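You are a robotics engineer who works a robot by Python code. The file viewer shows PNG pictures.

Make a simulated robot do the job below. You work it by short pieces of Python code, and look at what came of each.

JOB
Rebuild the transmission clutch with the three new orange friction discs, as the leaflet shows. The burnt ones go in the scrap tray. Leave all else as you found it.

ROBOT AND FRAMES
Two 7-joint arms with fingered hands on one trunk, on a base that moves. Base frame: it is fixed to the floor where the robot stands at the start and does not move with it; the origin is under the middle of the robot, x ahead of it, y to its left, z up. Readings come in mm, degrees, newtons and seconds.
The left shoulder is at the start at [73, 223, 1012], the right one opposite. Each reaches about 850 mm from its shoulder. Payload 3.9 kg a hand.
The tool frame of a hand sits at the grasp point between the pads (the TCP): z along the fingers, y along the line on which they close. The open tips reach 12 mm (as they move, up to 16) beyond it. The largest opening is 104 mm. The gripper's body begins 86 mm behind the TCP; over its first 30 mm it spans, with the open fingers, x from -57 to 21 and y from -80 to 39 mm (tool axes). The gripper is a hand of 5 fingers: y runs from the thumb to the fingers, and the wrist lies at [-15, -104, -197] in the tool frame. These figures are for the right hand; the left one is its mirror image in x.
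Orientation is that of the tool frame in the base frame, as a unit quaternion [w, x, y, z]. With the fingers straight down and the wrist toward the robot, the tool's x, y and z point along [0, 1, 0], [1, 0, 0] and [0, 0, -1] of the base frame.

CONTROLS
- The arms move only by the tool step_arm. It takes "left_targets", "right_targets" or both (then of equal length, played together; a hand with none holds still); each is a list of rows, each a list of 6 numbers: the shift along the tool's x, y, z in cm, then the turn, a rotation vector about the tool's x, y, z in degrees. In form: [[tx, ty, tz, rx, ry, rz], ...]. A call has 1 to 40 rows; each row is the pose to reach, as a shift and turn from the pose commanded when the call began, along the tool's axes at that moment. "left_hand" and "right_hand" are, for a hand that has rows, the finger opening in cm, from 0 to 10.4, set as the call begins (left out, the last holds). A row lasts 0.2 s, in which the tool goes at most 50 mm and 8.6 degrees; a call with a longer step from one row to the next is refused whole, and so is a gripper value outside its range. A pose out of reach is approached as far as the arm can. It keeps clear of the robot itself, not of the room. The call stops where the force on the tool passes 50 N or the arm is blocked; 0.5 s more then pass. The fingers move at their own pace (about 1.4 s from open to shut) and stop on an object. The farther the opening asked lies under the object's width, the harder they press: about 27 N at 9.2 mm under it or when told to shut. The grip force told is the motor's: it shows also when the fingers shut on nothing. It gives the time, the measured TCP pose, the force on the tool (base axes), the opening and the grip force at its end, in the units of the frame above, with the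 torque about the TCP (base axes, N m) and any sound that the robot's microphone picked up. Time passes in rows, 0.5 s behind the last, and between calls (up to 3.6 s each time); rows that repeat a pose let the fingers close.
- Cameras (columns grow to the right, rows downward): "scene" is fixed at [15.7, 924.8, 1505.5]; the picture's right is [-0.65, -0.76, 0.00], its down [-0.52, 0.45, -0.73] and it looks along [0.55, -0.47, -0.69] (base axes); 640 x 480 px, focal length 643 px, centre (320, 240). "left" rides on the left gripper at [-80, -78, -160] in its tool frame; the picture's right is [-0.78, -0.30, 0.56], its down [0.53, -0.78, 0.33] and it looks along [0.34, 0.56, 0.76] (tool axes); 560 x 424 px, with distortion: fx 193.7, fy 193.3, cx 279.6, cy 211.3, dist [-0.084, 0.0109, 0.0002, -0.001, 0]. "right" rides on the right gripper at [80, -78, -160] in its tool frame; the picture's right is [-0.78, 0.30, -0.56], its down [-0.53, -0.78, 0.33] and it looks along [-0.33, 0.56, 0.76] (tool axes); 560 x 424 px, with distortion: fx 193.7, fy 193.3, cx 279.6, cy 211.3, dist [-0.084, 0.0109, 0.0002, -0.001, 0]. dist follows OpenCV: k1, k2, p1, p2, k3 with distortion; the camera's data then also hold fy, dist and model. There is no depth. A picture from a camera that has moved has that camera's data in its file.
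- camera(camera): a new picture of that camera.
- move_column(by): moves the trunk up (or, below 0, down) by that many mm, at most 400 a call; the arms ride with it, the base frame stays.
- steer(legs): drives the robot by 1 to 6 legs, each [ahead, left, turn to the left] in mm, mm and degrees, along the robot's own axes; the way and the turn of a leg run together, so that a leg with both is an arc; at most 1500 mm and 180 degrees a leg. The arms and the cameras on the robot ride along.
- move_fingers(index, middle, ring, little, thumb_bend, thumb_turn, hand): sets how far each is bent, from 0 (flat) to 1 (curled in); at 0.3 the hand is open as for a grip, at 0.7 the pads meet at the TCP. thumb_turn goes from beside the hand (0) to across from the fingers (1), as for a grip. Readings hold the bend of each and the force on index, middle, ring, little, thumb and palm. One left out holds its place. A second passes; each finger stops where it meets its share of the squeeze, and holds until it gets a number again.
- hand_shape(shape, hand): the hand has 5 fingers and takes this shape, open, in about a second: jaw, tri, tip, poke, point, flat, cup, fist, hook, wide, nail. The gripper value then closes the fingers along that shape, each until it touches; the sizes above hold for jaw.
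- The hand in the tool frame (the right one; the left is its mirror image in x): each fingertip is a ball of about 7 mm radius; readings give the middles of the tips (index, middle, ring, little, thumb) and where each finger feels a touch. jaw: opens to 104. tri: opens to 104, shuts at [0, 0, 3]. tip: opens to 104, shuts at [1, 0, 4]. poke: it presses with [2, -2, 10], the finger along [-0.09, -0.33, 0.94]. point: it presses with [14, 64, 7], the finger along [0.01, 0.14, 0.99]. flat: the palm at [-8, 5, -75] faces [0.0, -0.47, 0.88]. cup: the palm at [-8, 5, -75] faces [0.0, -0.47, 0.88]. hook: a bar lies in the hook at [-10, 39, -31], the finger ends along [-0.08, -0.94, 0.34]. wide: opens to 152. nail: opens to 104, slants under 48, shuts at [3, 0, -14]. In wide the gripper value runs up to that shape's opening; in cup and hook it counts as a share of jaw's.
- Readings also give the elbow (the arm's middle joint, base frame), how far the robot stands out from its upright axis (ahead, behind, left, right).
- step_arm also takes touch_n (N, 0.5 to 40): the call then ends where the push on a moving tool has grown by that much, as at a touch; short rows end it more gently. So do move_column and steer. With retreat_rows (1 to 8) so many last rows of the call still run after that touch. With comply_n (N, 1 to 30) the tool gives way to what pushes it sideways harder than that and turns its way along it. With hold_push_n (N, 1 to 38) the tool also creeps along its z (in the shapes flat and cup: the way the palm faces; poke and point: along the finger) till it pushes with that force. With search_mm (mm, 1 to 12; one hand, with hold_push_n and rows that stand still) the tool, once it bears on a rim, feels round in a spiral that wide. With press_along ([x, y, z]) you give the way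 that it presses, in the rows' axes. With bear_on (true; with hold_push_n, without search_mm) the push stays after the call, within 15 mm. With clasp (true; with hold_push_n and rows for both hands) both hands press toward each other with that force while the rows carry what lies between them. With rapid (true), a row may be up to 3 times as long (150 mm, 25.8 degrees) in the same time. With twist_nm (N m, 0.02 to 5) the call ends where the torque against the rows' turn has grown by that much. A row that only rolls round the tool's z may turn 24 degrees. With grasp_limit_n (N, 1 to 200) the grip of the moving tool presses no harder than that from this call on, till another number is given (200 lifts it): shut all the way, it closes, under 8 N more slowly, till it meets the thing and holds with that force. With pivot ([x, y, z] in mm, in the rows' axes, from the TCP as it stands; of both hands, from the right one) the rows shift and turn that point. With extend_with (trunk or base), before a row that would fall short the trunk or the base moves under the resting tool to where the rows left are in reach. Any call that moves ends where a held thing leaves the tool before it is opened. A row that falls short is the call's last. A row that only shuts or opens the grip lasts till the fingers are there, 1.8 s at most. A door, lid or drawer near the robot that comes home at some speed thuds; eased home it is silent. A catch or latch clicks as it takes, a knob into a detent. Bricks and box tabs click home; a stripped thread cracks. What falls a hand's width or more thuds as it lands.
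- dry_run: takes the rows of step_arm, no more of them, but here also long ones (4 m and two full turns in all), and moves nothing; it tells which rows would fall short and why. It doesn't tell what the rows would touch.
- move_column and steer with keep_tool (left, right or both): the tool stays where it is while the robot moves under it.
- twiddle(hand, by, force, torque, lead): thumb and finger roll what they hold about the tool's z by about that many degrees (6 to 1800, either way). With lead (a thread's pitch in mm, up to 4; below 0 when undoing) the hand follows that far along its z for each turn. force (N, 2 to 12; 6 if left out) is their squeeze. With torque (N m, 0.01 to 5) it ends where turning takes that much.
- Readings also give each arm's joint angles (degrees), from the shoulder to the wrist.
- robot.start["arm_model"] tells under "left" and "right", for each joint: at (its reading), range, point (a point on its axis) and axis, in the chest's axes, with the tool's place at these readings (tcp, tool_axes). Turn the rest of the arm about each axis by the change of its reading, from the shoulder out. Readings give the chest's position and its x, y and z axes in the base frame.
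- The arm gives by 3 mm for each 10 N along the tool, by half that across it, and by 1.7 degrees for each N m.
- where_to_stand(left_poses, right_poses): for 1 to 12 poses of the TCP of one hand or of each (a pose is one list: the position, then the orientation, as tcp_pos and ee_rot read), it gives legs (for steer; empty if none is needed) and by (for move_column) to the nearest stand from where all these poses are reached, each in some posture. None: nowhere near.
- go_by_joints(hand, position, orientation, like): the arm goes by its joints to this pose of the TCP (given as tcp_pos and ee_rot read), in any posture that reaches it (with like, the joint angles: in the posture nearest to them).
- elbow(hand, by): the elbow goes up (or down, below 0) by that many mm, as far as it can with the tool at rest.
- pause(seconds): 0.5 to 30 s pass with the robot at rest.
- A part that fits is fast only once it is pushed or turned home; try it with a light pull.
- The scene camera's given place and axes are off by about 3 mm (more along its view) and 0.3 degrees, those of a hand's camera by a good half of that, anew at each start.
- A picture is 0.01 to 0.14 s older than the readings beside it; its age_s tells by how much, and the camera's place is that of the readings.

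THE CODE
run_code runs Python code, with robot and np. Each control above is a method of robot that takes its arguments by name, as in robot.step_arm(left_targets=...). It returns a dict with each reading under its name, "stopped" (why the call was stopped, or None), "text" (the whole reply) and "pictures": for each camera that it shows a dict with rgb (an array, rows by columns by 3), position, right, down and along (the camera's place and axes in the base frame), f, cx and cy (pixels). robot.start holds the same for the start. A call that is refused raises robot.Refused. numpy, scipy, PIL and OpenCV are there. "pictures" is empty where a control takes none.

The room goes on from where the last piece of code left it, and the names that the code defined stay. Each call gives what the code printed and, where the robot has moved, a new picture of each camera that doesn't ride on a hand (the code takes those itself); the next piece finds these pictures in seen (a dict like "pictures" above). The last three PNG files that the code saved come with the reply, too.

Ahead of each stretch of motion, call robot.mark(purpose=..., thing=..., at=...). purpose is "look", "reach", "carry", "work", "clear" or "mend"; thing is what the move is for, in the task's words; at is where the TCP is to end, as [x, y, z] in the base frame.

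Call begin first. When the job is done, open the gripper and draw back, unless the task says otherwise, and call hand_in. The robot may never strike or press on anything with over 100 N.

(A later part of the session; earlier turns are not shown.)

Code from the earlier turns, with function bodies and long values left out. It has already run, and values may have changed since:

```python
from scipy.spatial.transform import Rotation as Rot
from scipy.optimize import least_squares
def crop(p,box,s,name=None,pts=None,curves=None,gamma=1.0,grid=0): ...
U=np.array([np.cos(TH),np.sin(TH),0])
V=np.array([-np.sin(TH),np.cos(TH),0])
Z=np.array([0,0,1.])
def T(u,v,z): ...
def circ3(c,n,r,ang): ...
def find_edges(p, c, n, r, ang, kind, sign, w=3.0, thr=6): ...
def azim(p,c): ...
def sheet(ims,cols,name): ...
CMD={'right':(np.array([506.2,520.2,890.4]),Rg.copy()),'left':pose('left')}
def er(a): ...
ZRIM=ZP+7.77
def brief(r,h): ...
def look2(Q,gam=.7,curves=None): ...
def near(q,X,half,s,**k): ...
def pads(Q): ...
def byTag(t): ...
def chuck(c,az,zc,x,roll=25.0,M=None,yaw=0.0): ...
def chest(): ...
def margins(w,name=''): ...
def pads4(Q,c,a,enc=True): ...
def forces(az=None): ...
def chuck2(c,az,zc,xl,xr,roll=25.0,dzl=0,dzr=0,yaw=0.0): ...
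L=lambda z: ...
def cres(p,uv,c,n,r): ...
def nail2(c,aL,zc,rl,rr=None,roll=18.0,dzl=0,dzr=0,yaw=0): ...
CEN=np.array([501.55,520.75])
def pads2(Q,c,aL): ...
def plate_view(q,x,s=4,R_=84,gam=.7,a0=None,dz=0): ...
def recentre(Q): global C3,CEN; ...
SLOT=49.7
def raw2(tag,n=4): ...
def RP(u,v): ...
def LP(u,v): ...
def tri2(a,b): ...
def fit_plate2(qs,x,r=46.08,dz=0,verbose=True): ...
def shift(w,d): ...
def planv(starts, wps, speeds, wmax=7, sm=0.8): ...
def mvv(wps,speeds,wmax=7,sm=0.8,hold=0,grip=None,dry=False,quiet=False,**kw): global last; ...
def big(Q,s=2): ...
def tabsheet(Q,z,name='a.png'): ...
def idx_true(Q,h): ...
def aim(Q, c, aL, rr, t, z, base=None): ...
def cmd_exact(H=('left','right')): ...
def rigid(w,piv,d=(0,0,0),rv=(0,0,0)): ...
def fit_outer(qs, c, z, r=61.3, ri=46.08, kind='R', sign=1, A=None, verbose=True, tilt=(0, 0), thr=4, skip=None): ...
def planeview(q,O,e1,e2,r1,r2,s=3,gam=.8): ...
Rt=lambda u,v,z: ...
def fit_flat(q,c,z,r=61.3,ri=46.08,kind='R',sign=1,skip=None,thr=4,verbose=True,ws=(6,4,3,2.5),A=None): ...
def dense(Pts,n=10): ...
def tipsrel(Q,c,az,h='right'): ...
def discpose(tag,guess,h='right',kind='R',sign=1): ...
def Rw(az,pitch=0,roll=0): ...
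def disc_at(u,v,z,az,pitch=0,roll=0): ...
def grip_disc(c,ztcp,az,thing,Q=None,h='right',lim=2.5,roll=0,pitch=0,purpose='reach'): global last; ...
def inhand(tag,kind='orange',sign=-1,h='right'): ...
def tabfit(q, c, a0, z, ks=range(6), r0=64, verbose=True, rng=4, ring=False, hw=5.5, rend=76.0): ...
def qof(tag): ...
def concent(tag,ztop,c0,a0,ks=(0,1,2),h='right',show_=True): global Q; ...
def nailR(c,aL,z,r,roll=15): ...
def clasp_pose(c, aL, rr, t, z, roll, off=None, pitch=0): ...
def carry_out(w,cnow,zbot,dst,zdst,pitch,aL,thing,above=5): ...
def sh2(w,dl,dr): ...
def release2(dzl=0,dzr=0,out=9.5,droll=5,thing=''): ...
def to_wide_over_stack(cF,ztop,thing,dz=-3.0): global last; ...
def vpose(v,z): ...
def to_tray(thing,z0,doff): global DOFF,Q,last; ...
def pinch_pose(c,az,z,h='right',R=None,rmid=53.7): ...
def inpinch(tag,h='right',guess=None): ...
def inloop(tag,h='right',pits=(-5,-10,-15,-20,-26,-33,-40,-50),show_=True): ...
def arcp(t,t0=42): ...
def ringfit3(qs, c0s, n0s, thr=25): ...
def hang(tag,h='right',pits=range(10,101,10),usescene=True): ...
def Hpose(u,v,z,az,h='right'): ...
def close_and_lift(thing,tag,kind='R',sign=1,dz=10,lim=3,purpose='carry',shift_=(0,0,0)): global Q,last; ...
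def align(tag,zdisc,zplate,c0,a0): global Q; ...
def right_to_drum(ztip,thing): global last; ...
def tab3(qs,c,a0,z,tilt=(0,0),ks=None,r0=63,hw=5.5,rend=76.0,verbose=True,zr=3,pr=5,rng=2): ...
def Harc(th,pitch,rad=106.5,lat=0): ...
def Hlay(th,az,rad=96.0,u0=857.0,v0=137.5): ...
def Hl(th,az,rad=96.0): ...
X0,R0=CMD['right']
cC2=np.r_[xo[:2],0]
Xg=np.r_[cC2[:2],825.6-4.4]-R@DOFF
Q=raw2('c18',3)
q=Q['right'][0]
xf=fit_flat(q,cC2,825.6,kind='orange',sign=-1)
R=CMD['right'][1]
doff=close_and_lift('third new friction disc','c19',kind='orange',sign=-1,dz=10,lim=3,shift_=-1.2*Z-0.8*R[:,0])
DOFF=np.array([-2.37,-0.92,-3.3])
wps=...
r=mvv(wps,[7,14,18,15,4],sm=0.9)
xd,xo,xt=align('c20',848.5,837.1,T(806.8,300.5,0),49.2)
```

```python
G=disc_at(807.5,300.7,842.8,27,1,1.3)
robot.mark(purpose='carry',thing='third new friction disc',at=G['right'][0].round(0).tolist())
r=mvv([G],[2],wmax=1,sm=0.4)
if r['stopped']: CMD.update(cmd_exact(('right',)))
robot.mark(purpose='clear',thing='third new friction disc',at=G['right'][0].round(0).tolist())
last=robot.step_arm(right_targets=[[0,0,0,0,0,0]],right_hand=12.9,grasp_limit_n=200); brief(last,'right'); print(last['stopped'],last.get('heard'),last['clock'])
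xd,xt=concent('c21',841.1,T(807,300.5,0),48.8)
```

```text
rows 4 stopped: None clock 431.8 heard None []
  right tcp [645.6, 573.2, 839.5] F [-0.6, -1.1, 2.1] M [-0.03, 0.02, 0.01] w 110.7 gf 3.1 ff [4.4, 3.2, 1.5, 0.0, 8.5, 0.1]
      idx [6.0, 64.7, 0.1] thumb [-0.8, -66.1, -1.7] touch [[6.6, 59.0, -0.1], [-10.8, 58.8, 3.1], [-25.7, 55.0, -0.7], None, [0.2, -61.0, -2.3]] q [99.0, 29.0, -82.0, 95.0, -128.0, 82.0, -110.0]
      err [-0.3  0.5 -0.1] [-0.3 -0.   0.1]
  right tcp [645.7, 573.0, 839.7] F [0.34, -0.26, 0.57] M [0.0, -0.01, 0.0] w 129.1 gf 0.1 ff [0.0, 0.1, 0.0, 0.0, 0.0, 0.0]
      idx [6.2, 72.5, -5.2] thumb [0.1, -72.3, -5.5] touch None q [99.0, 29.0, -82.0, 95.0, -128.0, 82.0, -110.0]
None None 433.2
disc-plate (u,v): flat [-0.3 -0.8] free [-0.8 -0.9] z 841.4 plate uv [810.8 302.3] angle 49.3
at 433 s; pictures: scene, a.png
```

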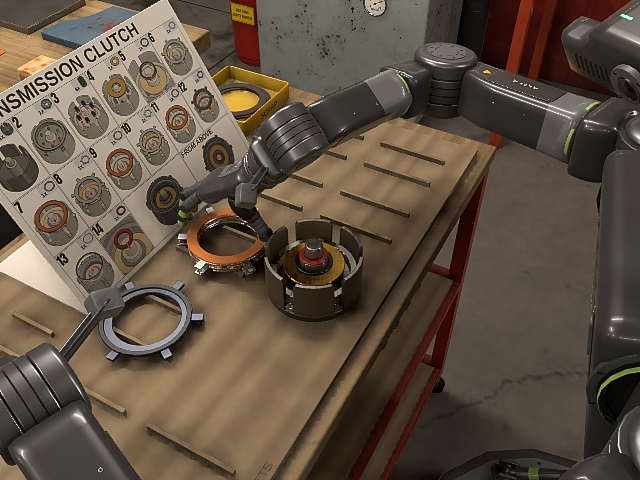

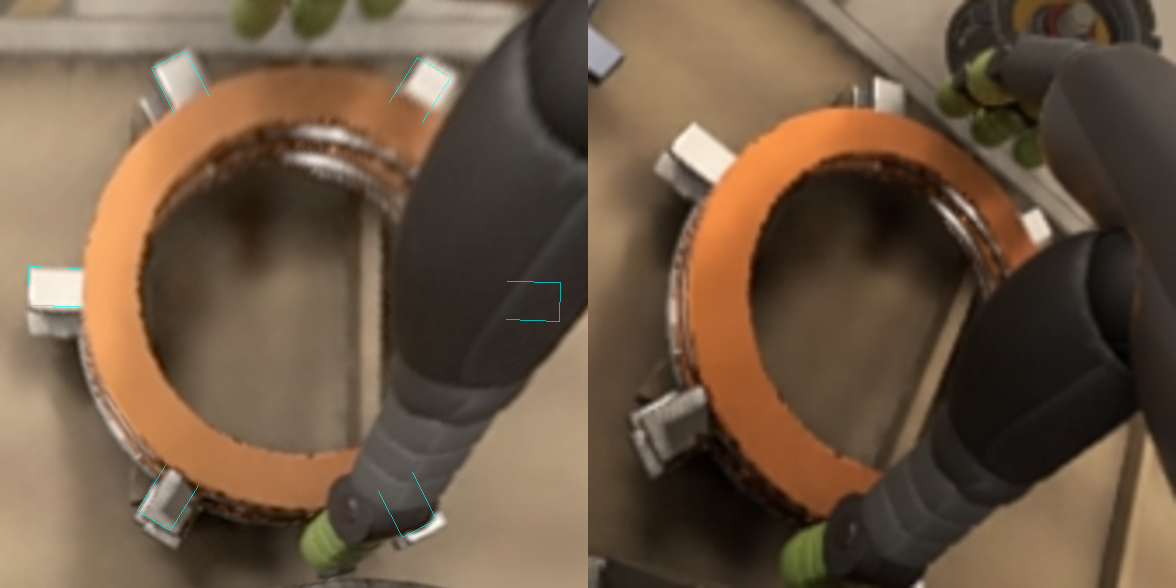

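```python
cS=T(808.5,301.3,0); aL=109.3
OFFS={'left':np.array([1.4,1.5,1.9]),'right':np.array([1.0,-0.3,0.8])}
Wp=clasp_pose(cS,aL,97,3,874,18,OFFS); W2=clasp_pose(cS,aL,89,3,842,20,OFFS)
X0,R0=CMD['right']; L0,RL=CMD['left']
N1={'left':(L0-45*V,RL),'right':(X0+24*Z,R0)}
robot.mark(purpose='reach',thing='bottom steel plate with its new disc',at=W2['right'][0].round(0).tolist())
r=mvv([N1,Wp],[22,42],sm=0.9,quiet=True)
if not r['stopped']:
    last=robot.hand_shape(shape='nail',hand='right')
    r=mvv([W2],[5],wmax=2,sm=0.6,grip={'right':0.5},grasp_limit_n=200,quiet=True)
Q=raw2('s1g',4); qs=[Q['right'][0],Q['left'][0]]
x,x5=tab3(qs,cS,49.3,837.5,(0,0),rng=3,pr=1.5,zr=2)
for q in qs: tabfit(q,x[:2],x[3],837.1); fit_flat(q,x[:2],841.1,kind='orange',sign=-1)
pads2(Q,x[:2],x[3]+60)
sheet([plate_view(q,x5,s=3.5,a0=x[3]) for q in qs],2,'c.png')
```

```text
rows 10 stopped: None clock 436.5 heard None []
      err [-0.2  0.4  1.6] [ 0.3 -0.4 -0.5]
      err [-0.4  0.4 -1.1] [-0.1 -0.1  0.2]
rows 8 stopped: None clock 439.7 heard None []
      err [-0.4  1.9  3.4] [ 0.3 -0.3  0. ]
      err [ 0.8  0.3 -1.1] [-0.2 -0.1 -0.2]
tabs top [646.  570.4 837.7] uv [807.5 301. ] from drum (fwd,left) [152.3  -3.5] angle 49.2 far-up 0.4 left-up -0.2 score 3.10
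Rs1g tabs centre [646.33 570.38] uv 807.8 300.9 angle 49.33 score 2.96
Rs1g flat ring [646.56 570.04] uv 807.9 300.5 mad 0.16 56 50
Ls1g tabs centre [646.11 570.54] uv 807.7 301.1 angle 49.11 score 3.12
Ls1g flat ring [646.43 570.63] uv 808.0 301.1 mad 0.19 57 50
left idx,thumb (r,t,z) cam [[89.8, 1.6, 842.2], [90.5, -6.0, 842.3]]  enc [[90.8, 1.2, 843.6], [91.4, -6.5, 843.7]]
right idx,thumb (r,t,z) cam [[88.2, 9.5, 841.6], [91.1, -10.9, 842.8]]  enc [[88.0, 10.1, 840.1], [90.9, -10.3, 841.3]]
at 441 s; pictures: scene, c.png
```

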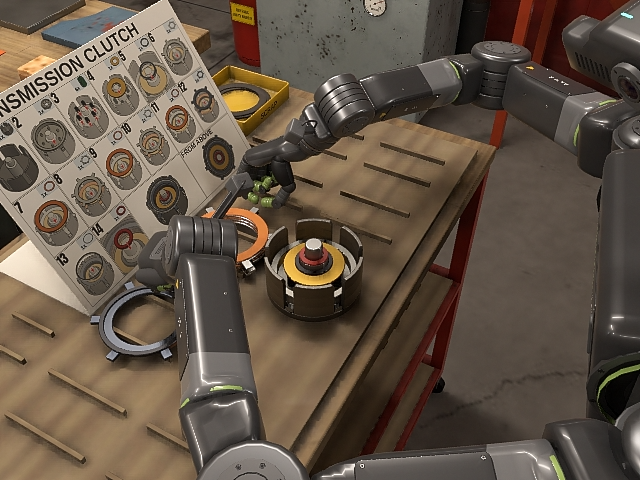

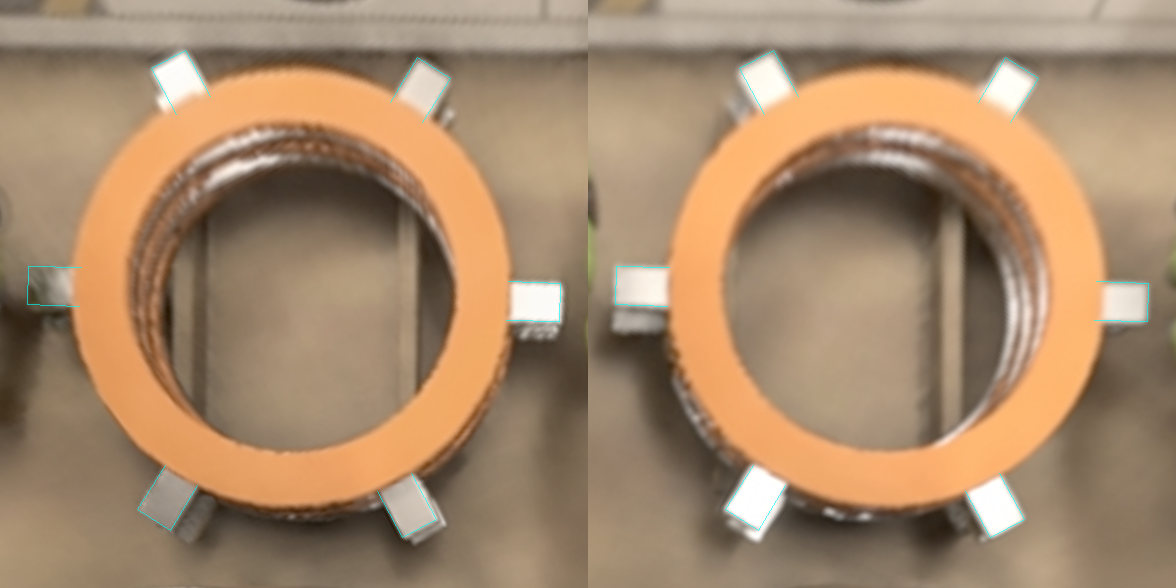

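```python
def clasp_in(dzl,dzr,dl,dr,tl,tr,aL,thing,lift=12,rot=None):
    w={h:CMD[h] for h in ('left','right')}; e=er(aL); f=er(aL-90)
    W1=sh2(w,dzl*Z-(dl-8)*e+tl*f,dzr*Z+(dr-8)*e+tr*f); W2=sh2(W1,-8*e,8*e)
    robot.mark(purpose='reach',thing=thing,at=W2['right'][0].round(0).tolist())
    r=mvv([W1,W2],[3,2],sm=0.4,hold=1,grip=0,grasp_limit_n=3); forces(); return r
def clasp_lift(dz,thing):
    w={h:CMD[h] for h in ('left','right')}
    W3=shift(w,4*Z); W4=shift(w,dz*Z)
    robot.mark(purpose='carry',thing=thing,at=W4['right'][0].round(0).tolist())
    r=mvv([W3,W4],[2,3.5],sm=0.4); forces(); return r
cS=np.r_[x[:2],0]; aL=x[3]+60
r=clasp_in(-6.4,-4.6,12.4,10.5,0.8,0,aL,'bottom steel plate with its new disc'); pads2(None,cS,aL)
Fl=np.array(last['left_contact_force'])@er(aL); Fr=-np.array(last['right_contact_force'])@er(aL)
if 4<Fl<9 and 4<Fr<9:
    r=clasp_lift(12,'bottom steel plate with its new disc'); pads2(None,cS,aL)
    Q=raw2('s1h',3); qs=[Q['right'][0],Q['left'][0]]
    x,x5=tab3(qs,cS,49.3,848.5,(-2,0),rng=2,pr=4,zr=3)
    sheet([plate_view(q,x5,s=3.5,a0=x[3]) for q in qs],2,'c.png')
else: Q=raw2('s1h',3)
look2(Q)
```

```text
rows 9 stopped: None clock 443.1 heard None []
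  left tcp [619.5, 645.7, 820.3] F [-2.1, 7.9, 0.0] M [-0.11, -0.07, 0.0] w 0.1 gf 2.2 ff [10.3, 0.1, 0.0, 0.0, 0.0, 0.1]
      idx [-3.7, 2.7, -14.1] thumb [-2.9, -5.5, -14.5] touch [[-6.4, 0.3, -11.3], None, None, None, None] q [97.0, 25.0, -84.0, 84.0, 65.0, -56.0, 61.0]
      err [-1.6  4.7  1. ] [ 0.3 -0.1 -0.1]
  right tcp [674.4, 495.2, 821.9] F [2.9, -6.7, 0.3] M [0.12, 0.07, -0.05] w 0.0 gf 3.3 ff [6.5, 0.0, 0.1, 0.0, 2.1, 0.0]
      idx [3.4, 5.0, -13.8] thumb [1.9, -5.9, -15.0] touch [[7.6, 2.7, -12.4], None, None, None, [6.5, -3.8, -12.6]] q [89.0, 49.0, -74.0, 105.0, -126.0, 67.0, -103.0]
      err [ 2.9 -3.  -0.3] [-0.3 -0.2 -0.4]
left out 8.1 fwd 0.6 up 0.0 (mean 8.1 0.6 0.0) idx 10.3 th 0.0 | right out 7.3 fwd 0.5 up 0.3 (mean 7.3 0.5 0.3) idx 6.5 th 2.1 | 
left idx,thumb (r,t,z) cam [[81.2, 2.3, 834.8], [82.0, -5.9, 834.9]]  enc [[81.2, 2.3, 834.8], [82.0, -5.9, 834.9]]
right idx,thumb (r,t,z) cam [[81.8, 7.1, 836.0], [83.5, -3.8, 836.7]]  enc [[81.8, 7.1, 836.0], [83.5, -3.8, 836.7]]
rows 6 stopped: None clock 444.6 heard None []
  left tcp [620.1, 644.9, 831.6] F [-1.7, 5.6, -1.0] M [-0.08, -0.01, 0.04] w 0.1 gf 3.3 ff [8.1, 0.0, 0.1, 0.0, 0.0, 0.0]
      idx [-3.7, 2.7, -14.1] thumb [-2.9, -5.5, -14.5] touch [[-6.8, 1.9, -13.9], None, None, None, None] q [98.0, 25.0, -84.0, 85.0, 66.0, -57.0, 60.0]
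      err [-1.   3.9  0.3] [ 0.2 -0.1 -0.1]
  right tcp [673.9, 495.6, 834.7] F [2.2, -5.3, -0.9] M [0.07, 0.0, 0.05] w 0.0 gf 3.1 ff [2.7, 0.0, 0.0, 0.0, 7.2, 0.1]
      idx [3.4, 5.0, -13.8] thumb [0.1, -6.0, -14.7] touch [[6.7, 0.3, -10.9], None, None, None, [6.4, -5.3, -9.9]] q [90.0, 49.0, -74.0, 105.0, -125.0, 68.0, -104.0]
      err [ 2.4 -2.6  0.5] [-0.1 -0.1 -0.3]
left out 5.8 fwd 0.3 up -1.0 (mean 5.8 0.3 -1.0) idx 8.1 th 0.0 | right out 5.7 fwd 0.3 up -0.9 (mean 5.7 0.3 -0.9) idx 2.7 th 7.2 | 
left idx,thumb (r,t,z) cam [[80.2, 2.7, 846.1], [81.1, -5.5, 846.2]]  enc [[80.2, 2.7, 846.1], [81.1, -5.5, 846.2]]
right idx,thumb (r,t,z) cam [[81.3, 6.8, 848.8], [84.6, -4.2, 848.5]]  enc [[81.3, 6.8, 848.8], [84.6, -4.2, 848.5]]
tabs top [645.4 568.2 847.1] uv [806.1 299.2] from drum (fwd,left) [151.   -5.3] angle 47.3 far-up 4.9 left-up -0.1 score 2.87
at 445 s; pictures: scene, c.png, a.png, b.png
```

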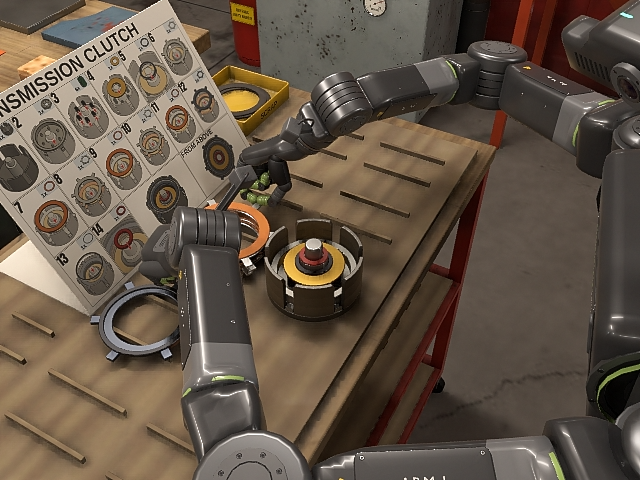

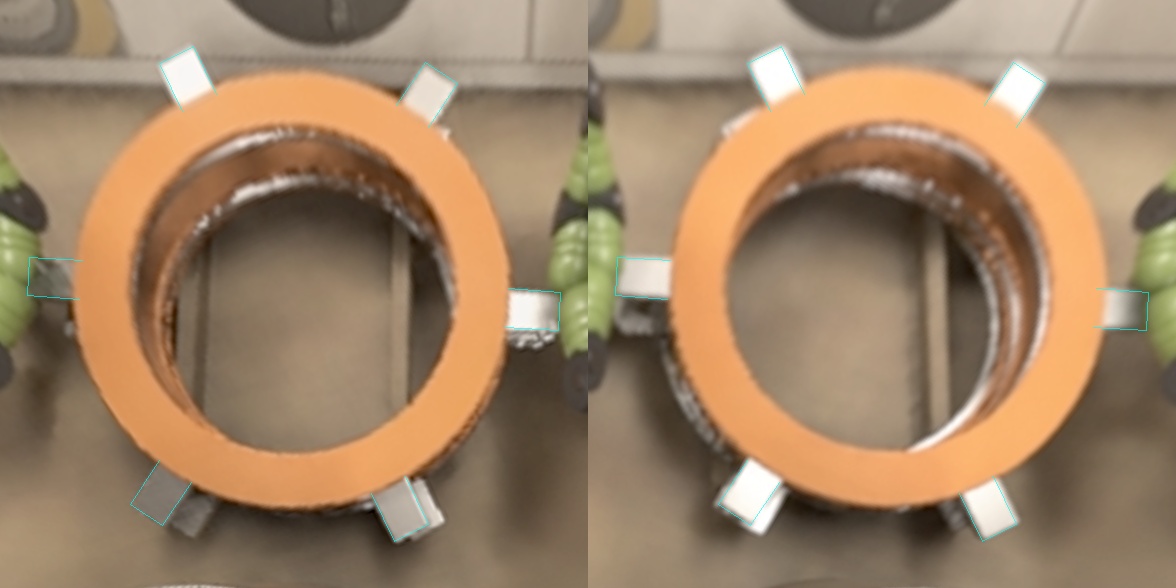

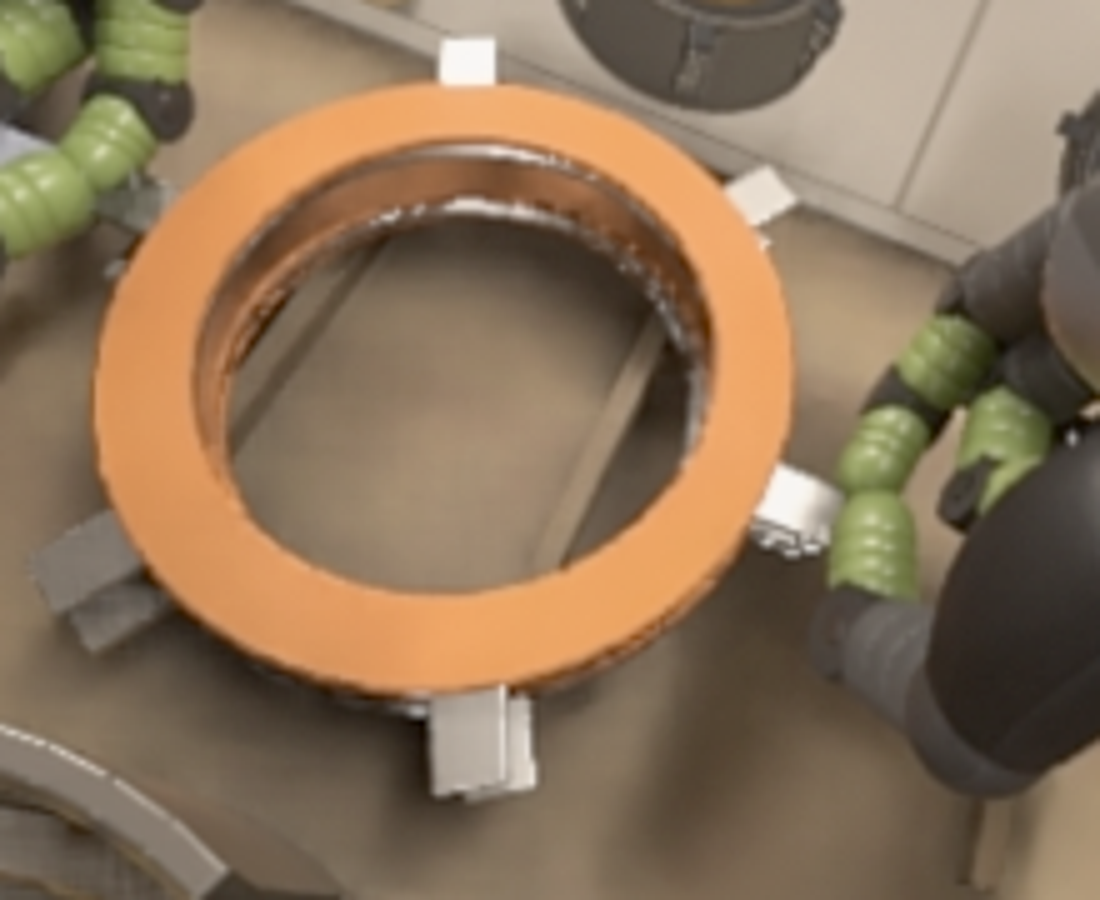

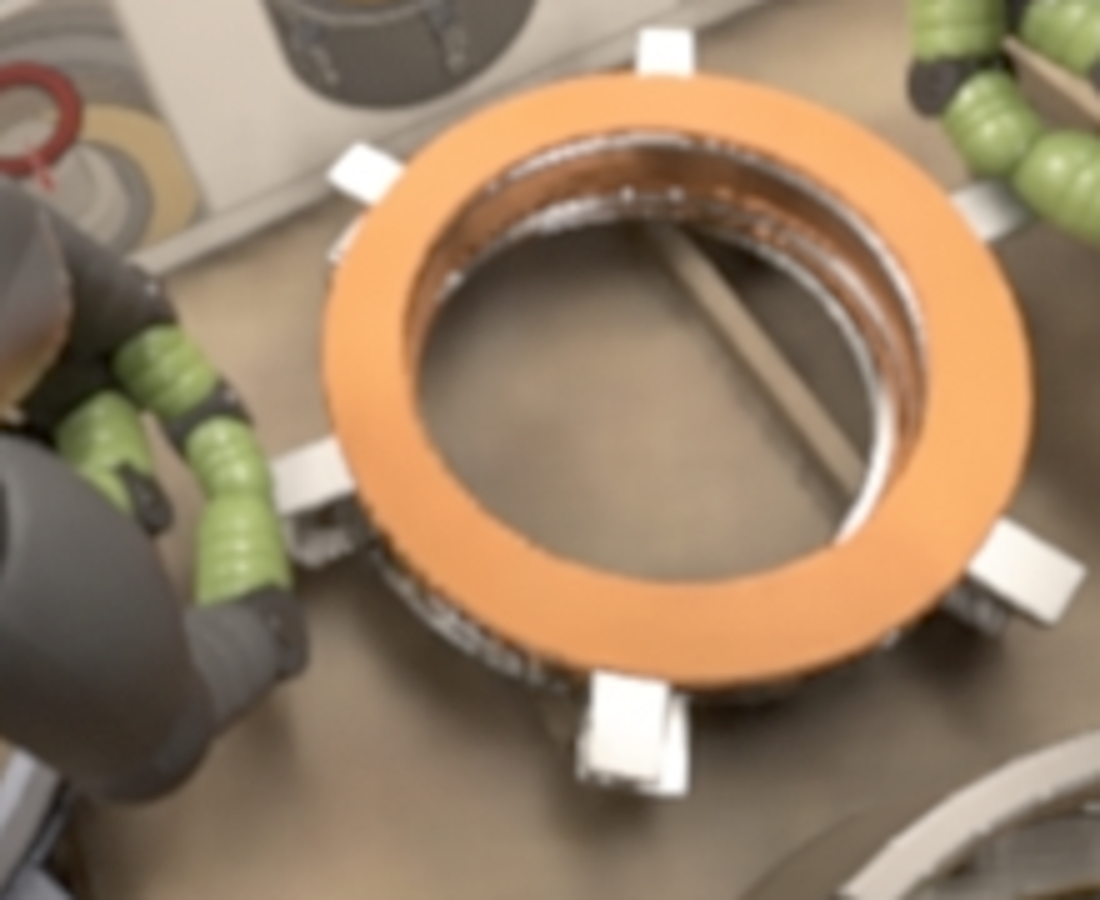

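```python
w={h:CMD[h] for h in ('left','right')}
pv=x[:3].copy()
Mrv=(Rot.from_rotvec((SLOT-x[3])*Z,degrees=True)*Rot.from_rotvec(4.7*er(109.7),degrees=True)).as_rotvec(degrees=True)
K1=rigid(w,pv,[0,0,14],0.4*Mrv); K2=rigid(w,pv,-12*U+[0,0,905-pv[2]],Mrv)
robot.mark(purpose='carry',thing='bottom steel plate with its new disc',at=K2['right'][0].round(0).tolist())
r=mvv([K1,K2],[6,10],sm=1.0); forces()
Q=raw2('s1i',3); qs=[Q['right'][0],Q['left'][0]]
x,x5=tab3(qs,pv-12*U,SLOT,905,(0,0),rng=3,pr=5,zr=3)
xo=fit_outer(qs,x[:3],x[2]+4,kind='orange',sign=-1,tilt=tuple(x5[3:5]))
sheet([plate_view(q,x5,s=3.5,a0=x[3]) for q in qs],2,'c.png')
```

```text
rows 9 stopped: None clock 446.8 heard None []
  left tcp [604.6, 638.4, 890.2] F [-2.2, 6.1, -2.2] M [-0.08, -0.04, 0.01] w 0.1 gf 2.6 ff [8.8, 0.1, 0.1, 0.1, 0.0, 0.0]
      idx [-3.7, 2.7, -14.1] thumb [-2.9, -5.5, -14.5] touch [[-7.9, 2.6, -12.1], None, None, None, None] q [105.0, 24.0, -81.0, 85.0, 74.0, -66.0, 62.0]
      err [-1.   3.3  1.1] [ 0.4 -0.5 -0. ]
  right tcp [663.9, 493.9, 891.1] F [2.1, -6.7, -0.9] M [0.09, 0.03, -0.01] w 0.0 gf 2.4 ff [2.0, 0.1, 0.0, 0.0, 6.7, 0.1]
      idx [3.4, 5.0, -13.8] thumb [0.1, -6.0, -14.7] touch [[6.0, 0.3, -11.6], None, None, None, [5.1, -5.0, -9.4]] q [97.0, 47.0, -70.0, 102.0, -112.0, 75.0, -111.0]
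      err [ 1.7 -0.8 -0.9] [-0.1  0.   0. ]
left out 6.5 fwd 0.2 up -2.2 (mean 6.5 0.2 -2.2) idx 8.8 th 0.0 | right out 7.0 fwd -0.6 up -0.9 (mean 7.0 -0.6 -0.9) idx 2.0 th 6.7 | 
tabs top [634.6 563.1 904.5] uv [794.2 298.2] from drum (fwd,left) [139.1  -6.5] angle 50.1 far-up 6.6 left-up 0.5 score 2.91
ring [634.92 563.03 907.56] uv 794.5 298.1 slope deg (far, left) [6.2 0. ] mad 0.12 [(57, 36), (57, 39)]
at 447 s; pictures: scene, c.png
```

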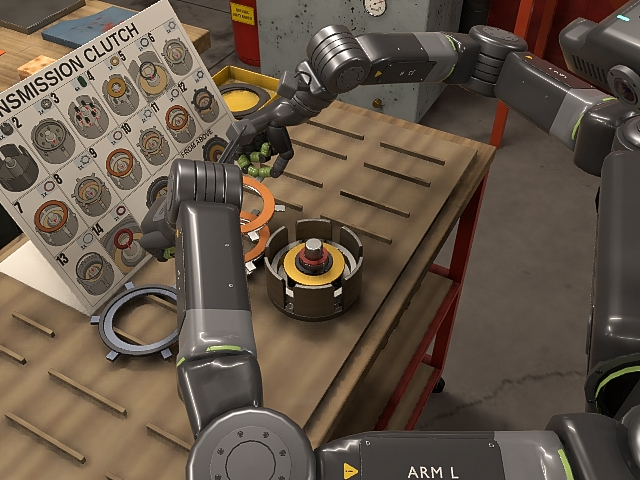

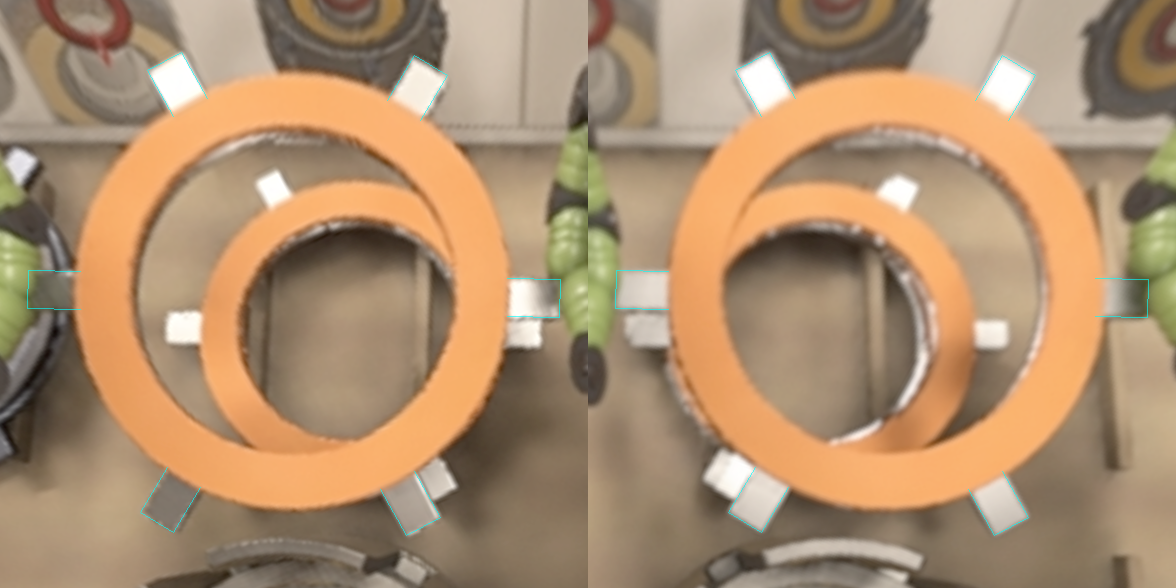

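```python
Q=raw2('s1j',4); qs=[Q['right'][0],Q['left'][0]]
xo2=fit_outer(qs,xo[:3],xo[2],kind='orange',sign=-1,tilt=tuple(xo[3:5]))
last=robot.pause(seconds=0.5); forces(); brief(last,'right'); brief(last,'left')
Q=raw2('s1k',4); qs=[Q['right'][0],Q['left'][0]]
xo2=fit_outer(qs,xo[:3],xo[2],kind='orange',sign=-1,tilt=tuple(xo[3:5]))
crop(Q['right'][0],(240,200,320,280),10,'a.png',gamma=.8); crop(Q['left'][0],(240,200,320,280),10,'b.png',gamma=.8)
```

```text
ring [634.92 562.99 907.5 ] uv 794.5 298.1 slope deg (far, left) [6.2 0.1] mad 0.12 [(57, 39), (57, 39)]
left out 7.3 fwd 1.2 up -0.6 (mean 7.2 0.3 -1.2) idx 8.8 th 0.0 | right out 7.4 fwd -1.4 up -1.4 (mean 7.3 -0.4 -1.3) idx 2.0 th 6.5 | 
  right tcp [663.7, 494.0, 891.3] F [2.38, -6.91, -1.32] M [0.09, 0.0, 0.02] w 0.0 gf 2.8 ff [2.0, 0.1, 0.1, 0.0, 6.5, 0.0]
      idx [3.4, 5.0, -13.8] thumb [0.1, -6.0, -14.7] touch [[6.6, -0.2, -11.3], None, None, None, [4.4, -5.4, -9.9]] q [97.0, 47.0, -70.0, 102.0, -112.0, 76.0, -110.0]
  left tcp [604.6, 638.4, 890.5] F [-2.45, 6.81, -1.17] M [-0.11, -0.05, -0.01] w 0.1 gf 3.0 ff [8.8, 0.0, 0.1, 0.0, 0.0, 0.1]
      idx [-3.7, 2.7, -14.1] thumb [-2.9, -5.5, -14.5] touch [[-8.6, 2.1, -12.5], None, None, None, None] q [105.0, 24.0, -81.0, 85.0, 74.0, -66.0, 62.0]
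ring [634.75 563.   907.66] uv 794.4 298.1 slope deg (far, left) [6.4 0.2] mad 0.11 [(57, 37), (57, 40)]
at 447 s; pictures: scene, a.png, b.png
```

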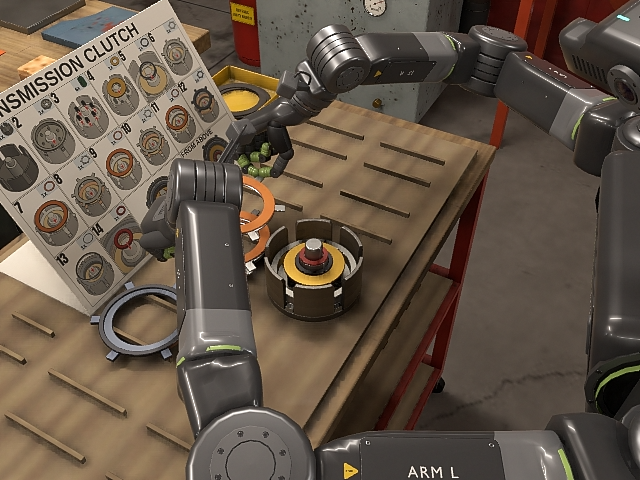

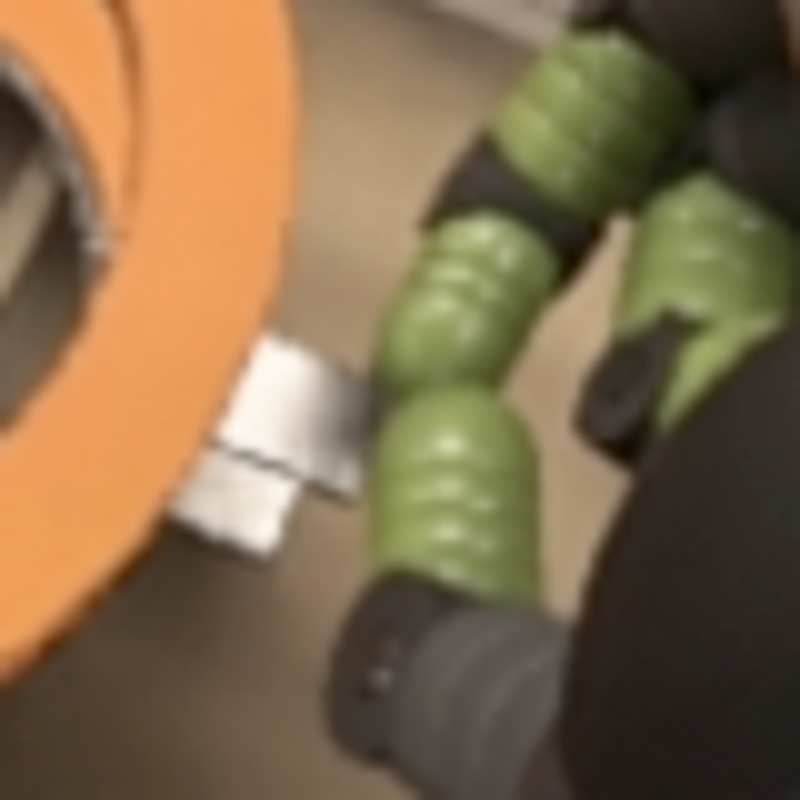

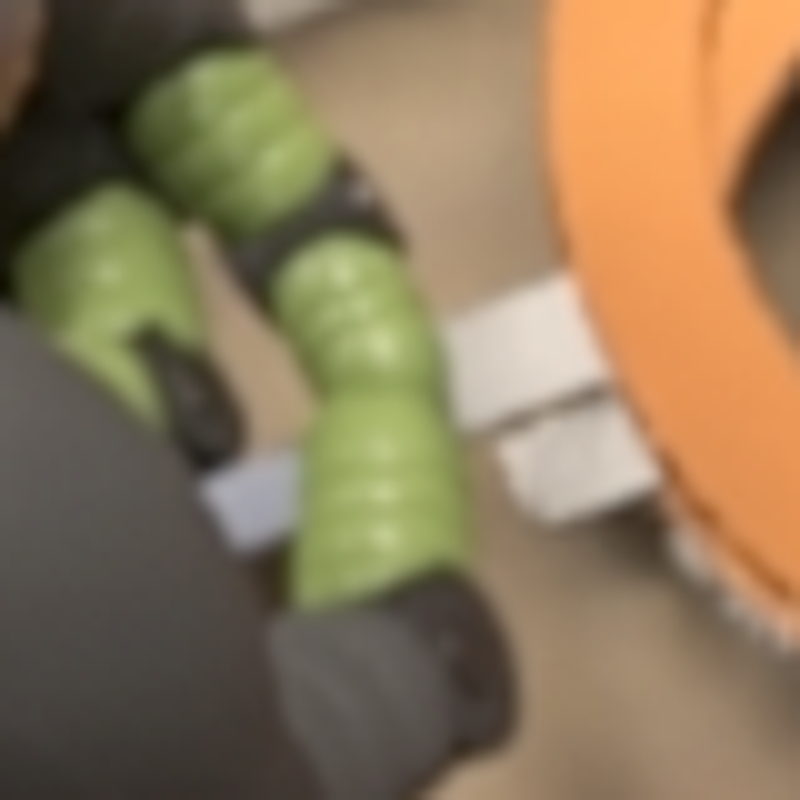

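```python
w={h:CMD[h] for h in ('left','right')}
pv=x[:3].copy(); d=np.r_[CEN-pv[:2],0]+1.0*U
Mrv=(Rot.from_rotvec((SLOT-x[3])*Z,degrees=True)*Rot.from_rotvec(4.5*er(109.7),degrees=True)).as_rotvec(degrees=True)
K1=rigid(w,pv,0.12*d+10*Z,0.5*Mrv); K2=rigid(w,pv,0.5*d+11*Z,Mrv); K3=rigid(w,pv,d+10*Z,Mrv); K4=rigid(w,pv,d-5*Z,Mrv)
margins(K4); margins(shift(K4,-48*Z))
robot.mark(purpose='carry',thing='bottom steel plate with its new disc',at=K4['right'][0].round(0).tolist())
r=mvv([K1,K2,K3,K4],[7,14,14,6],sm=1.0); forces()
Q=raw2('s1l',4); qs=[Q['right'][0],Q['left'][0]]
xo=fit_outer(qs,np.r_[CEN,0],903.5,kind='orange',sign=-1,tilt=tuple(-0.04*U[:2]))
look2(Q)
```

```text
 l q[105, 37, -81, 115, 75, -73, 80] err 0.0 margin 29(j4) | r q[97, 53, -69, 128, -109, 85, -89] err 0.0 margin 16(j4)
 l q[100, 38, -84, 117, 68, -70, 81] err 0.0 margin 27(j4) | r q[91, 54, -72, 130, -117, 81, -88] err 0.0 margin 14(j4)
rows 17 stopped: None clock 451.1 heard None []
  left tcp [472.5, 598.6, 883.9] F [-2.8, 5.4, -0.9] M [-0.07, 0.0, 0.04] w 0.1 gf 3.1 ff [8.1, 0.0, 0.0, 0.0, 0.0, 0.1]
      idx [-3.7, 2.7, -14.1] thumb [-2.9, -5.5, -14.5] touch [[-7.0, 0.9, -13.0], None, None, None, None] q [105.0, 37.0, -80.0, 115.0, 75.0, -74.0, 79.0]
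      err [-0.2  4.1 -0.5] [ 0.2 -0.2 -0.1]
  right tcp [530.5, 451.7, 888.0] F [1.4, -5.3, -1.4] M [0.07, 0.06, 0.03] w 0.0 gf 2.5 ff [1.2, 0.1, 0.0, 0.0, 5.5, 0.1]
      idx [3.4, 5.0, -13.8] thumb [-0.9, -5.8, -15.7] touch [[4.9, -1.2, -11.4], None, None, None, [4.7, -4.0, -9.5]] q [97.0, 54.0, -69.0, 128.0, -108.0, 85.0, -90.0]
      err [ 1.9 -2.   1.1] [-0.2  0.1 -0.1]
left out 6.1 fwd -0.6 up -0.9 (mean 6.1 -0.6 -0.9) idx 8.1 th 0.0 | right out 5.4 fwd -0.7 up -1.4 (mean 5.4 -0.7 -1.4) idx 1.2 th 5.5 | 
ring [500.91 521.77 903.9 ] uv 654.6 307.6 slope deg (far, left) [7.9 0. ] mad 0.26 [(54, 50), (54, 50)]
at 451 s; pictures: scene, a.png, b.png
```

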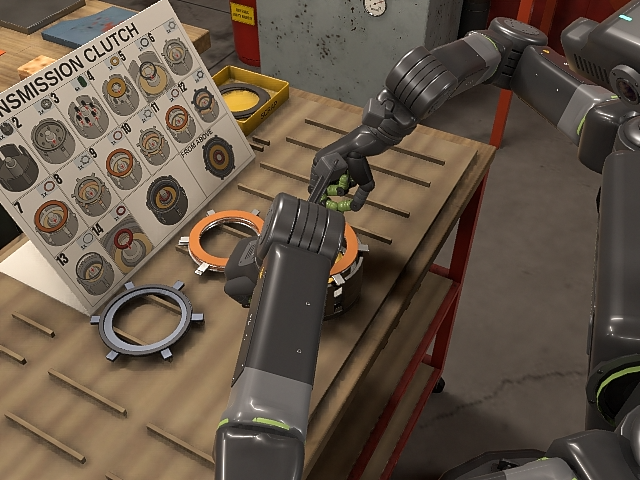

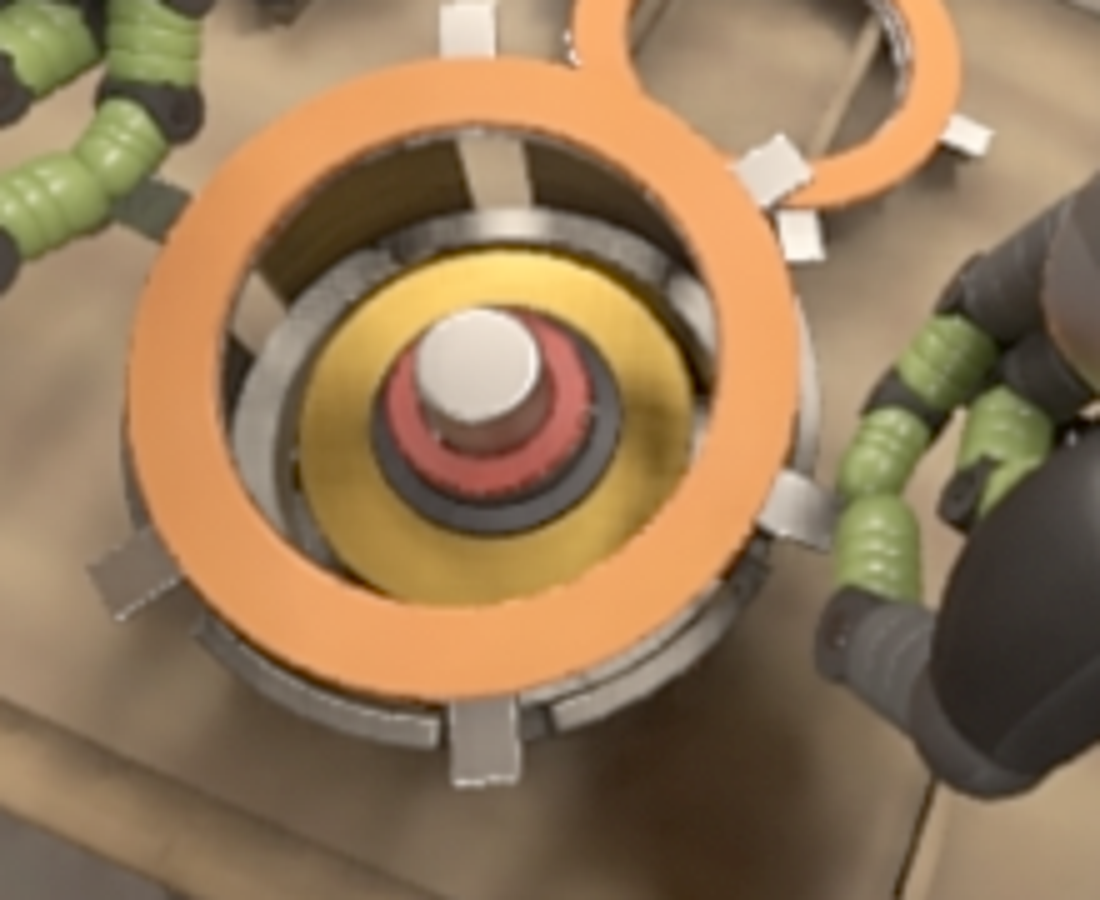

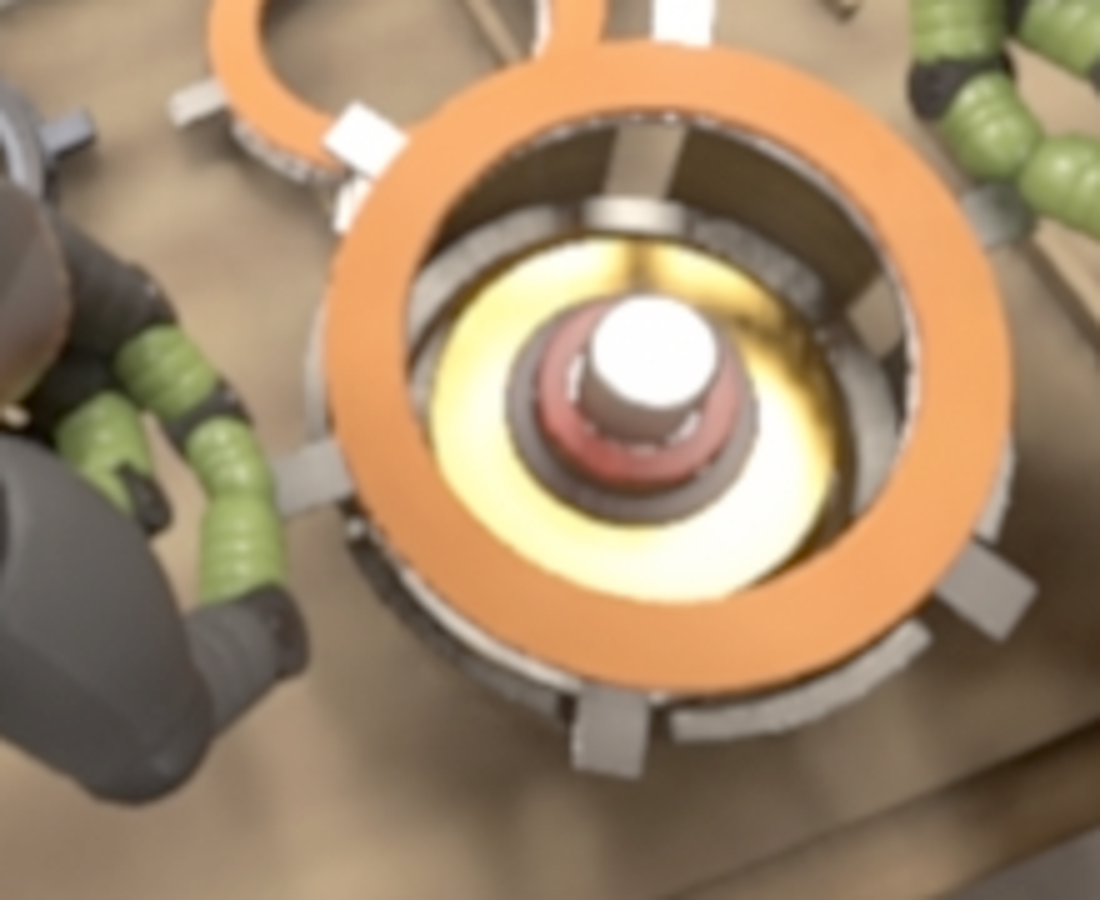

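```python
def ret_fit(qs,verbose=True):
    x=np.r_[CEN,860.4]; A=np.arange(-180,180,4.); n=np.array([0,0,1.])
    for w in (5,3,2.5):
        E=[]
        for q in qs:
            az=azim(q,x[:2]); rel=np.abs((A-az+180)%360-180)
            E.append(find_edges(q,x,n,43.4,A[rel>70],'lum',-1,w,6))
        s=least_squares(lambda x:np.concatenate([cres(q,e,x,n,43.4) for q,e in zip(qs,E)]),x,loss='cauchy',f_scale=.4); x=s.x
    if verbose: print('retainer',x.round(2),'d',(x-np.r_[CEN,860.4]).round(1),'mad',np.median(np.abs(s.fun)).round(2),[len(e) for e in E])
    return x
xr=ret_fit(qs)
x,x5=tab3(qs,xo[:2],SLOT,xo[2]-4,(7,0),rng=2,pr=2,zr=1.5)
def drum_over(q,dx):
    cur=[(circ3(np.r_[CEN,860.4]+dx,Z,43.4,np.arange(0,361,3.)),(0,255,255,200)),(circ3(np.r_[CEN,897]+dx,Z,10.5,np.arange(0,361,6.)),(0,255,255,200))]
    for k in range(6):
        a=SLOT+60*k
        cur.append((np.r_[circ3(np.r_[CEN,ZRIM]+dx,Z,68.55,np.linspace(a+8.4,a+51.6,12)),circ3(np.r_[CEN,ZRIM]+dx,Z,64.2,np.linspace(a+51,a+9,12)),circ3(np.r_[CEN,ZRIM]+dx,Z,68.55,np.array([a+8.4]))],(255,0,0,200)))
    return near(q,np.r_[CEN,880],95,5,curves=cur,gamma=.8)
dx=xr-np.r_[CEN,860.4]
drum_over(qs[0],dx).save('a.png'); drum_over(qs[1],dx).save('b.png')
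```

```text
retainer [500.59 521.55 860.28] d [-0.9 -0.7 -0.1] mad 0.33 [55, 51]
tabs top [499.9 522.2 900.8] uv [653.8 308.3] from drum (fwd,left) [-1.5  0.4] angle 49.0 far-up 9.5 left-up -0.7 score 2.87
at 451 s; pictures: a.png, b.png
```

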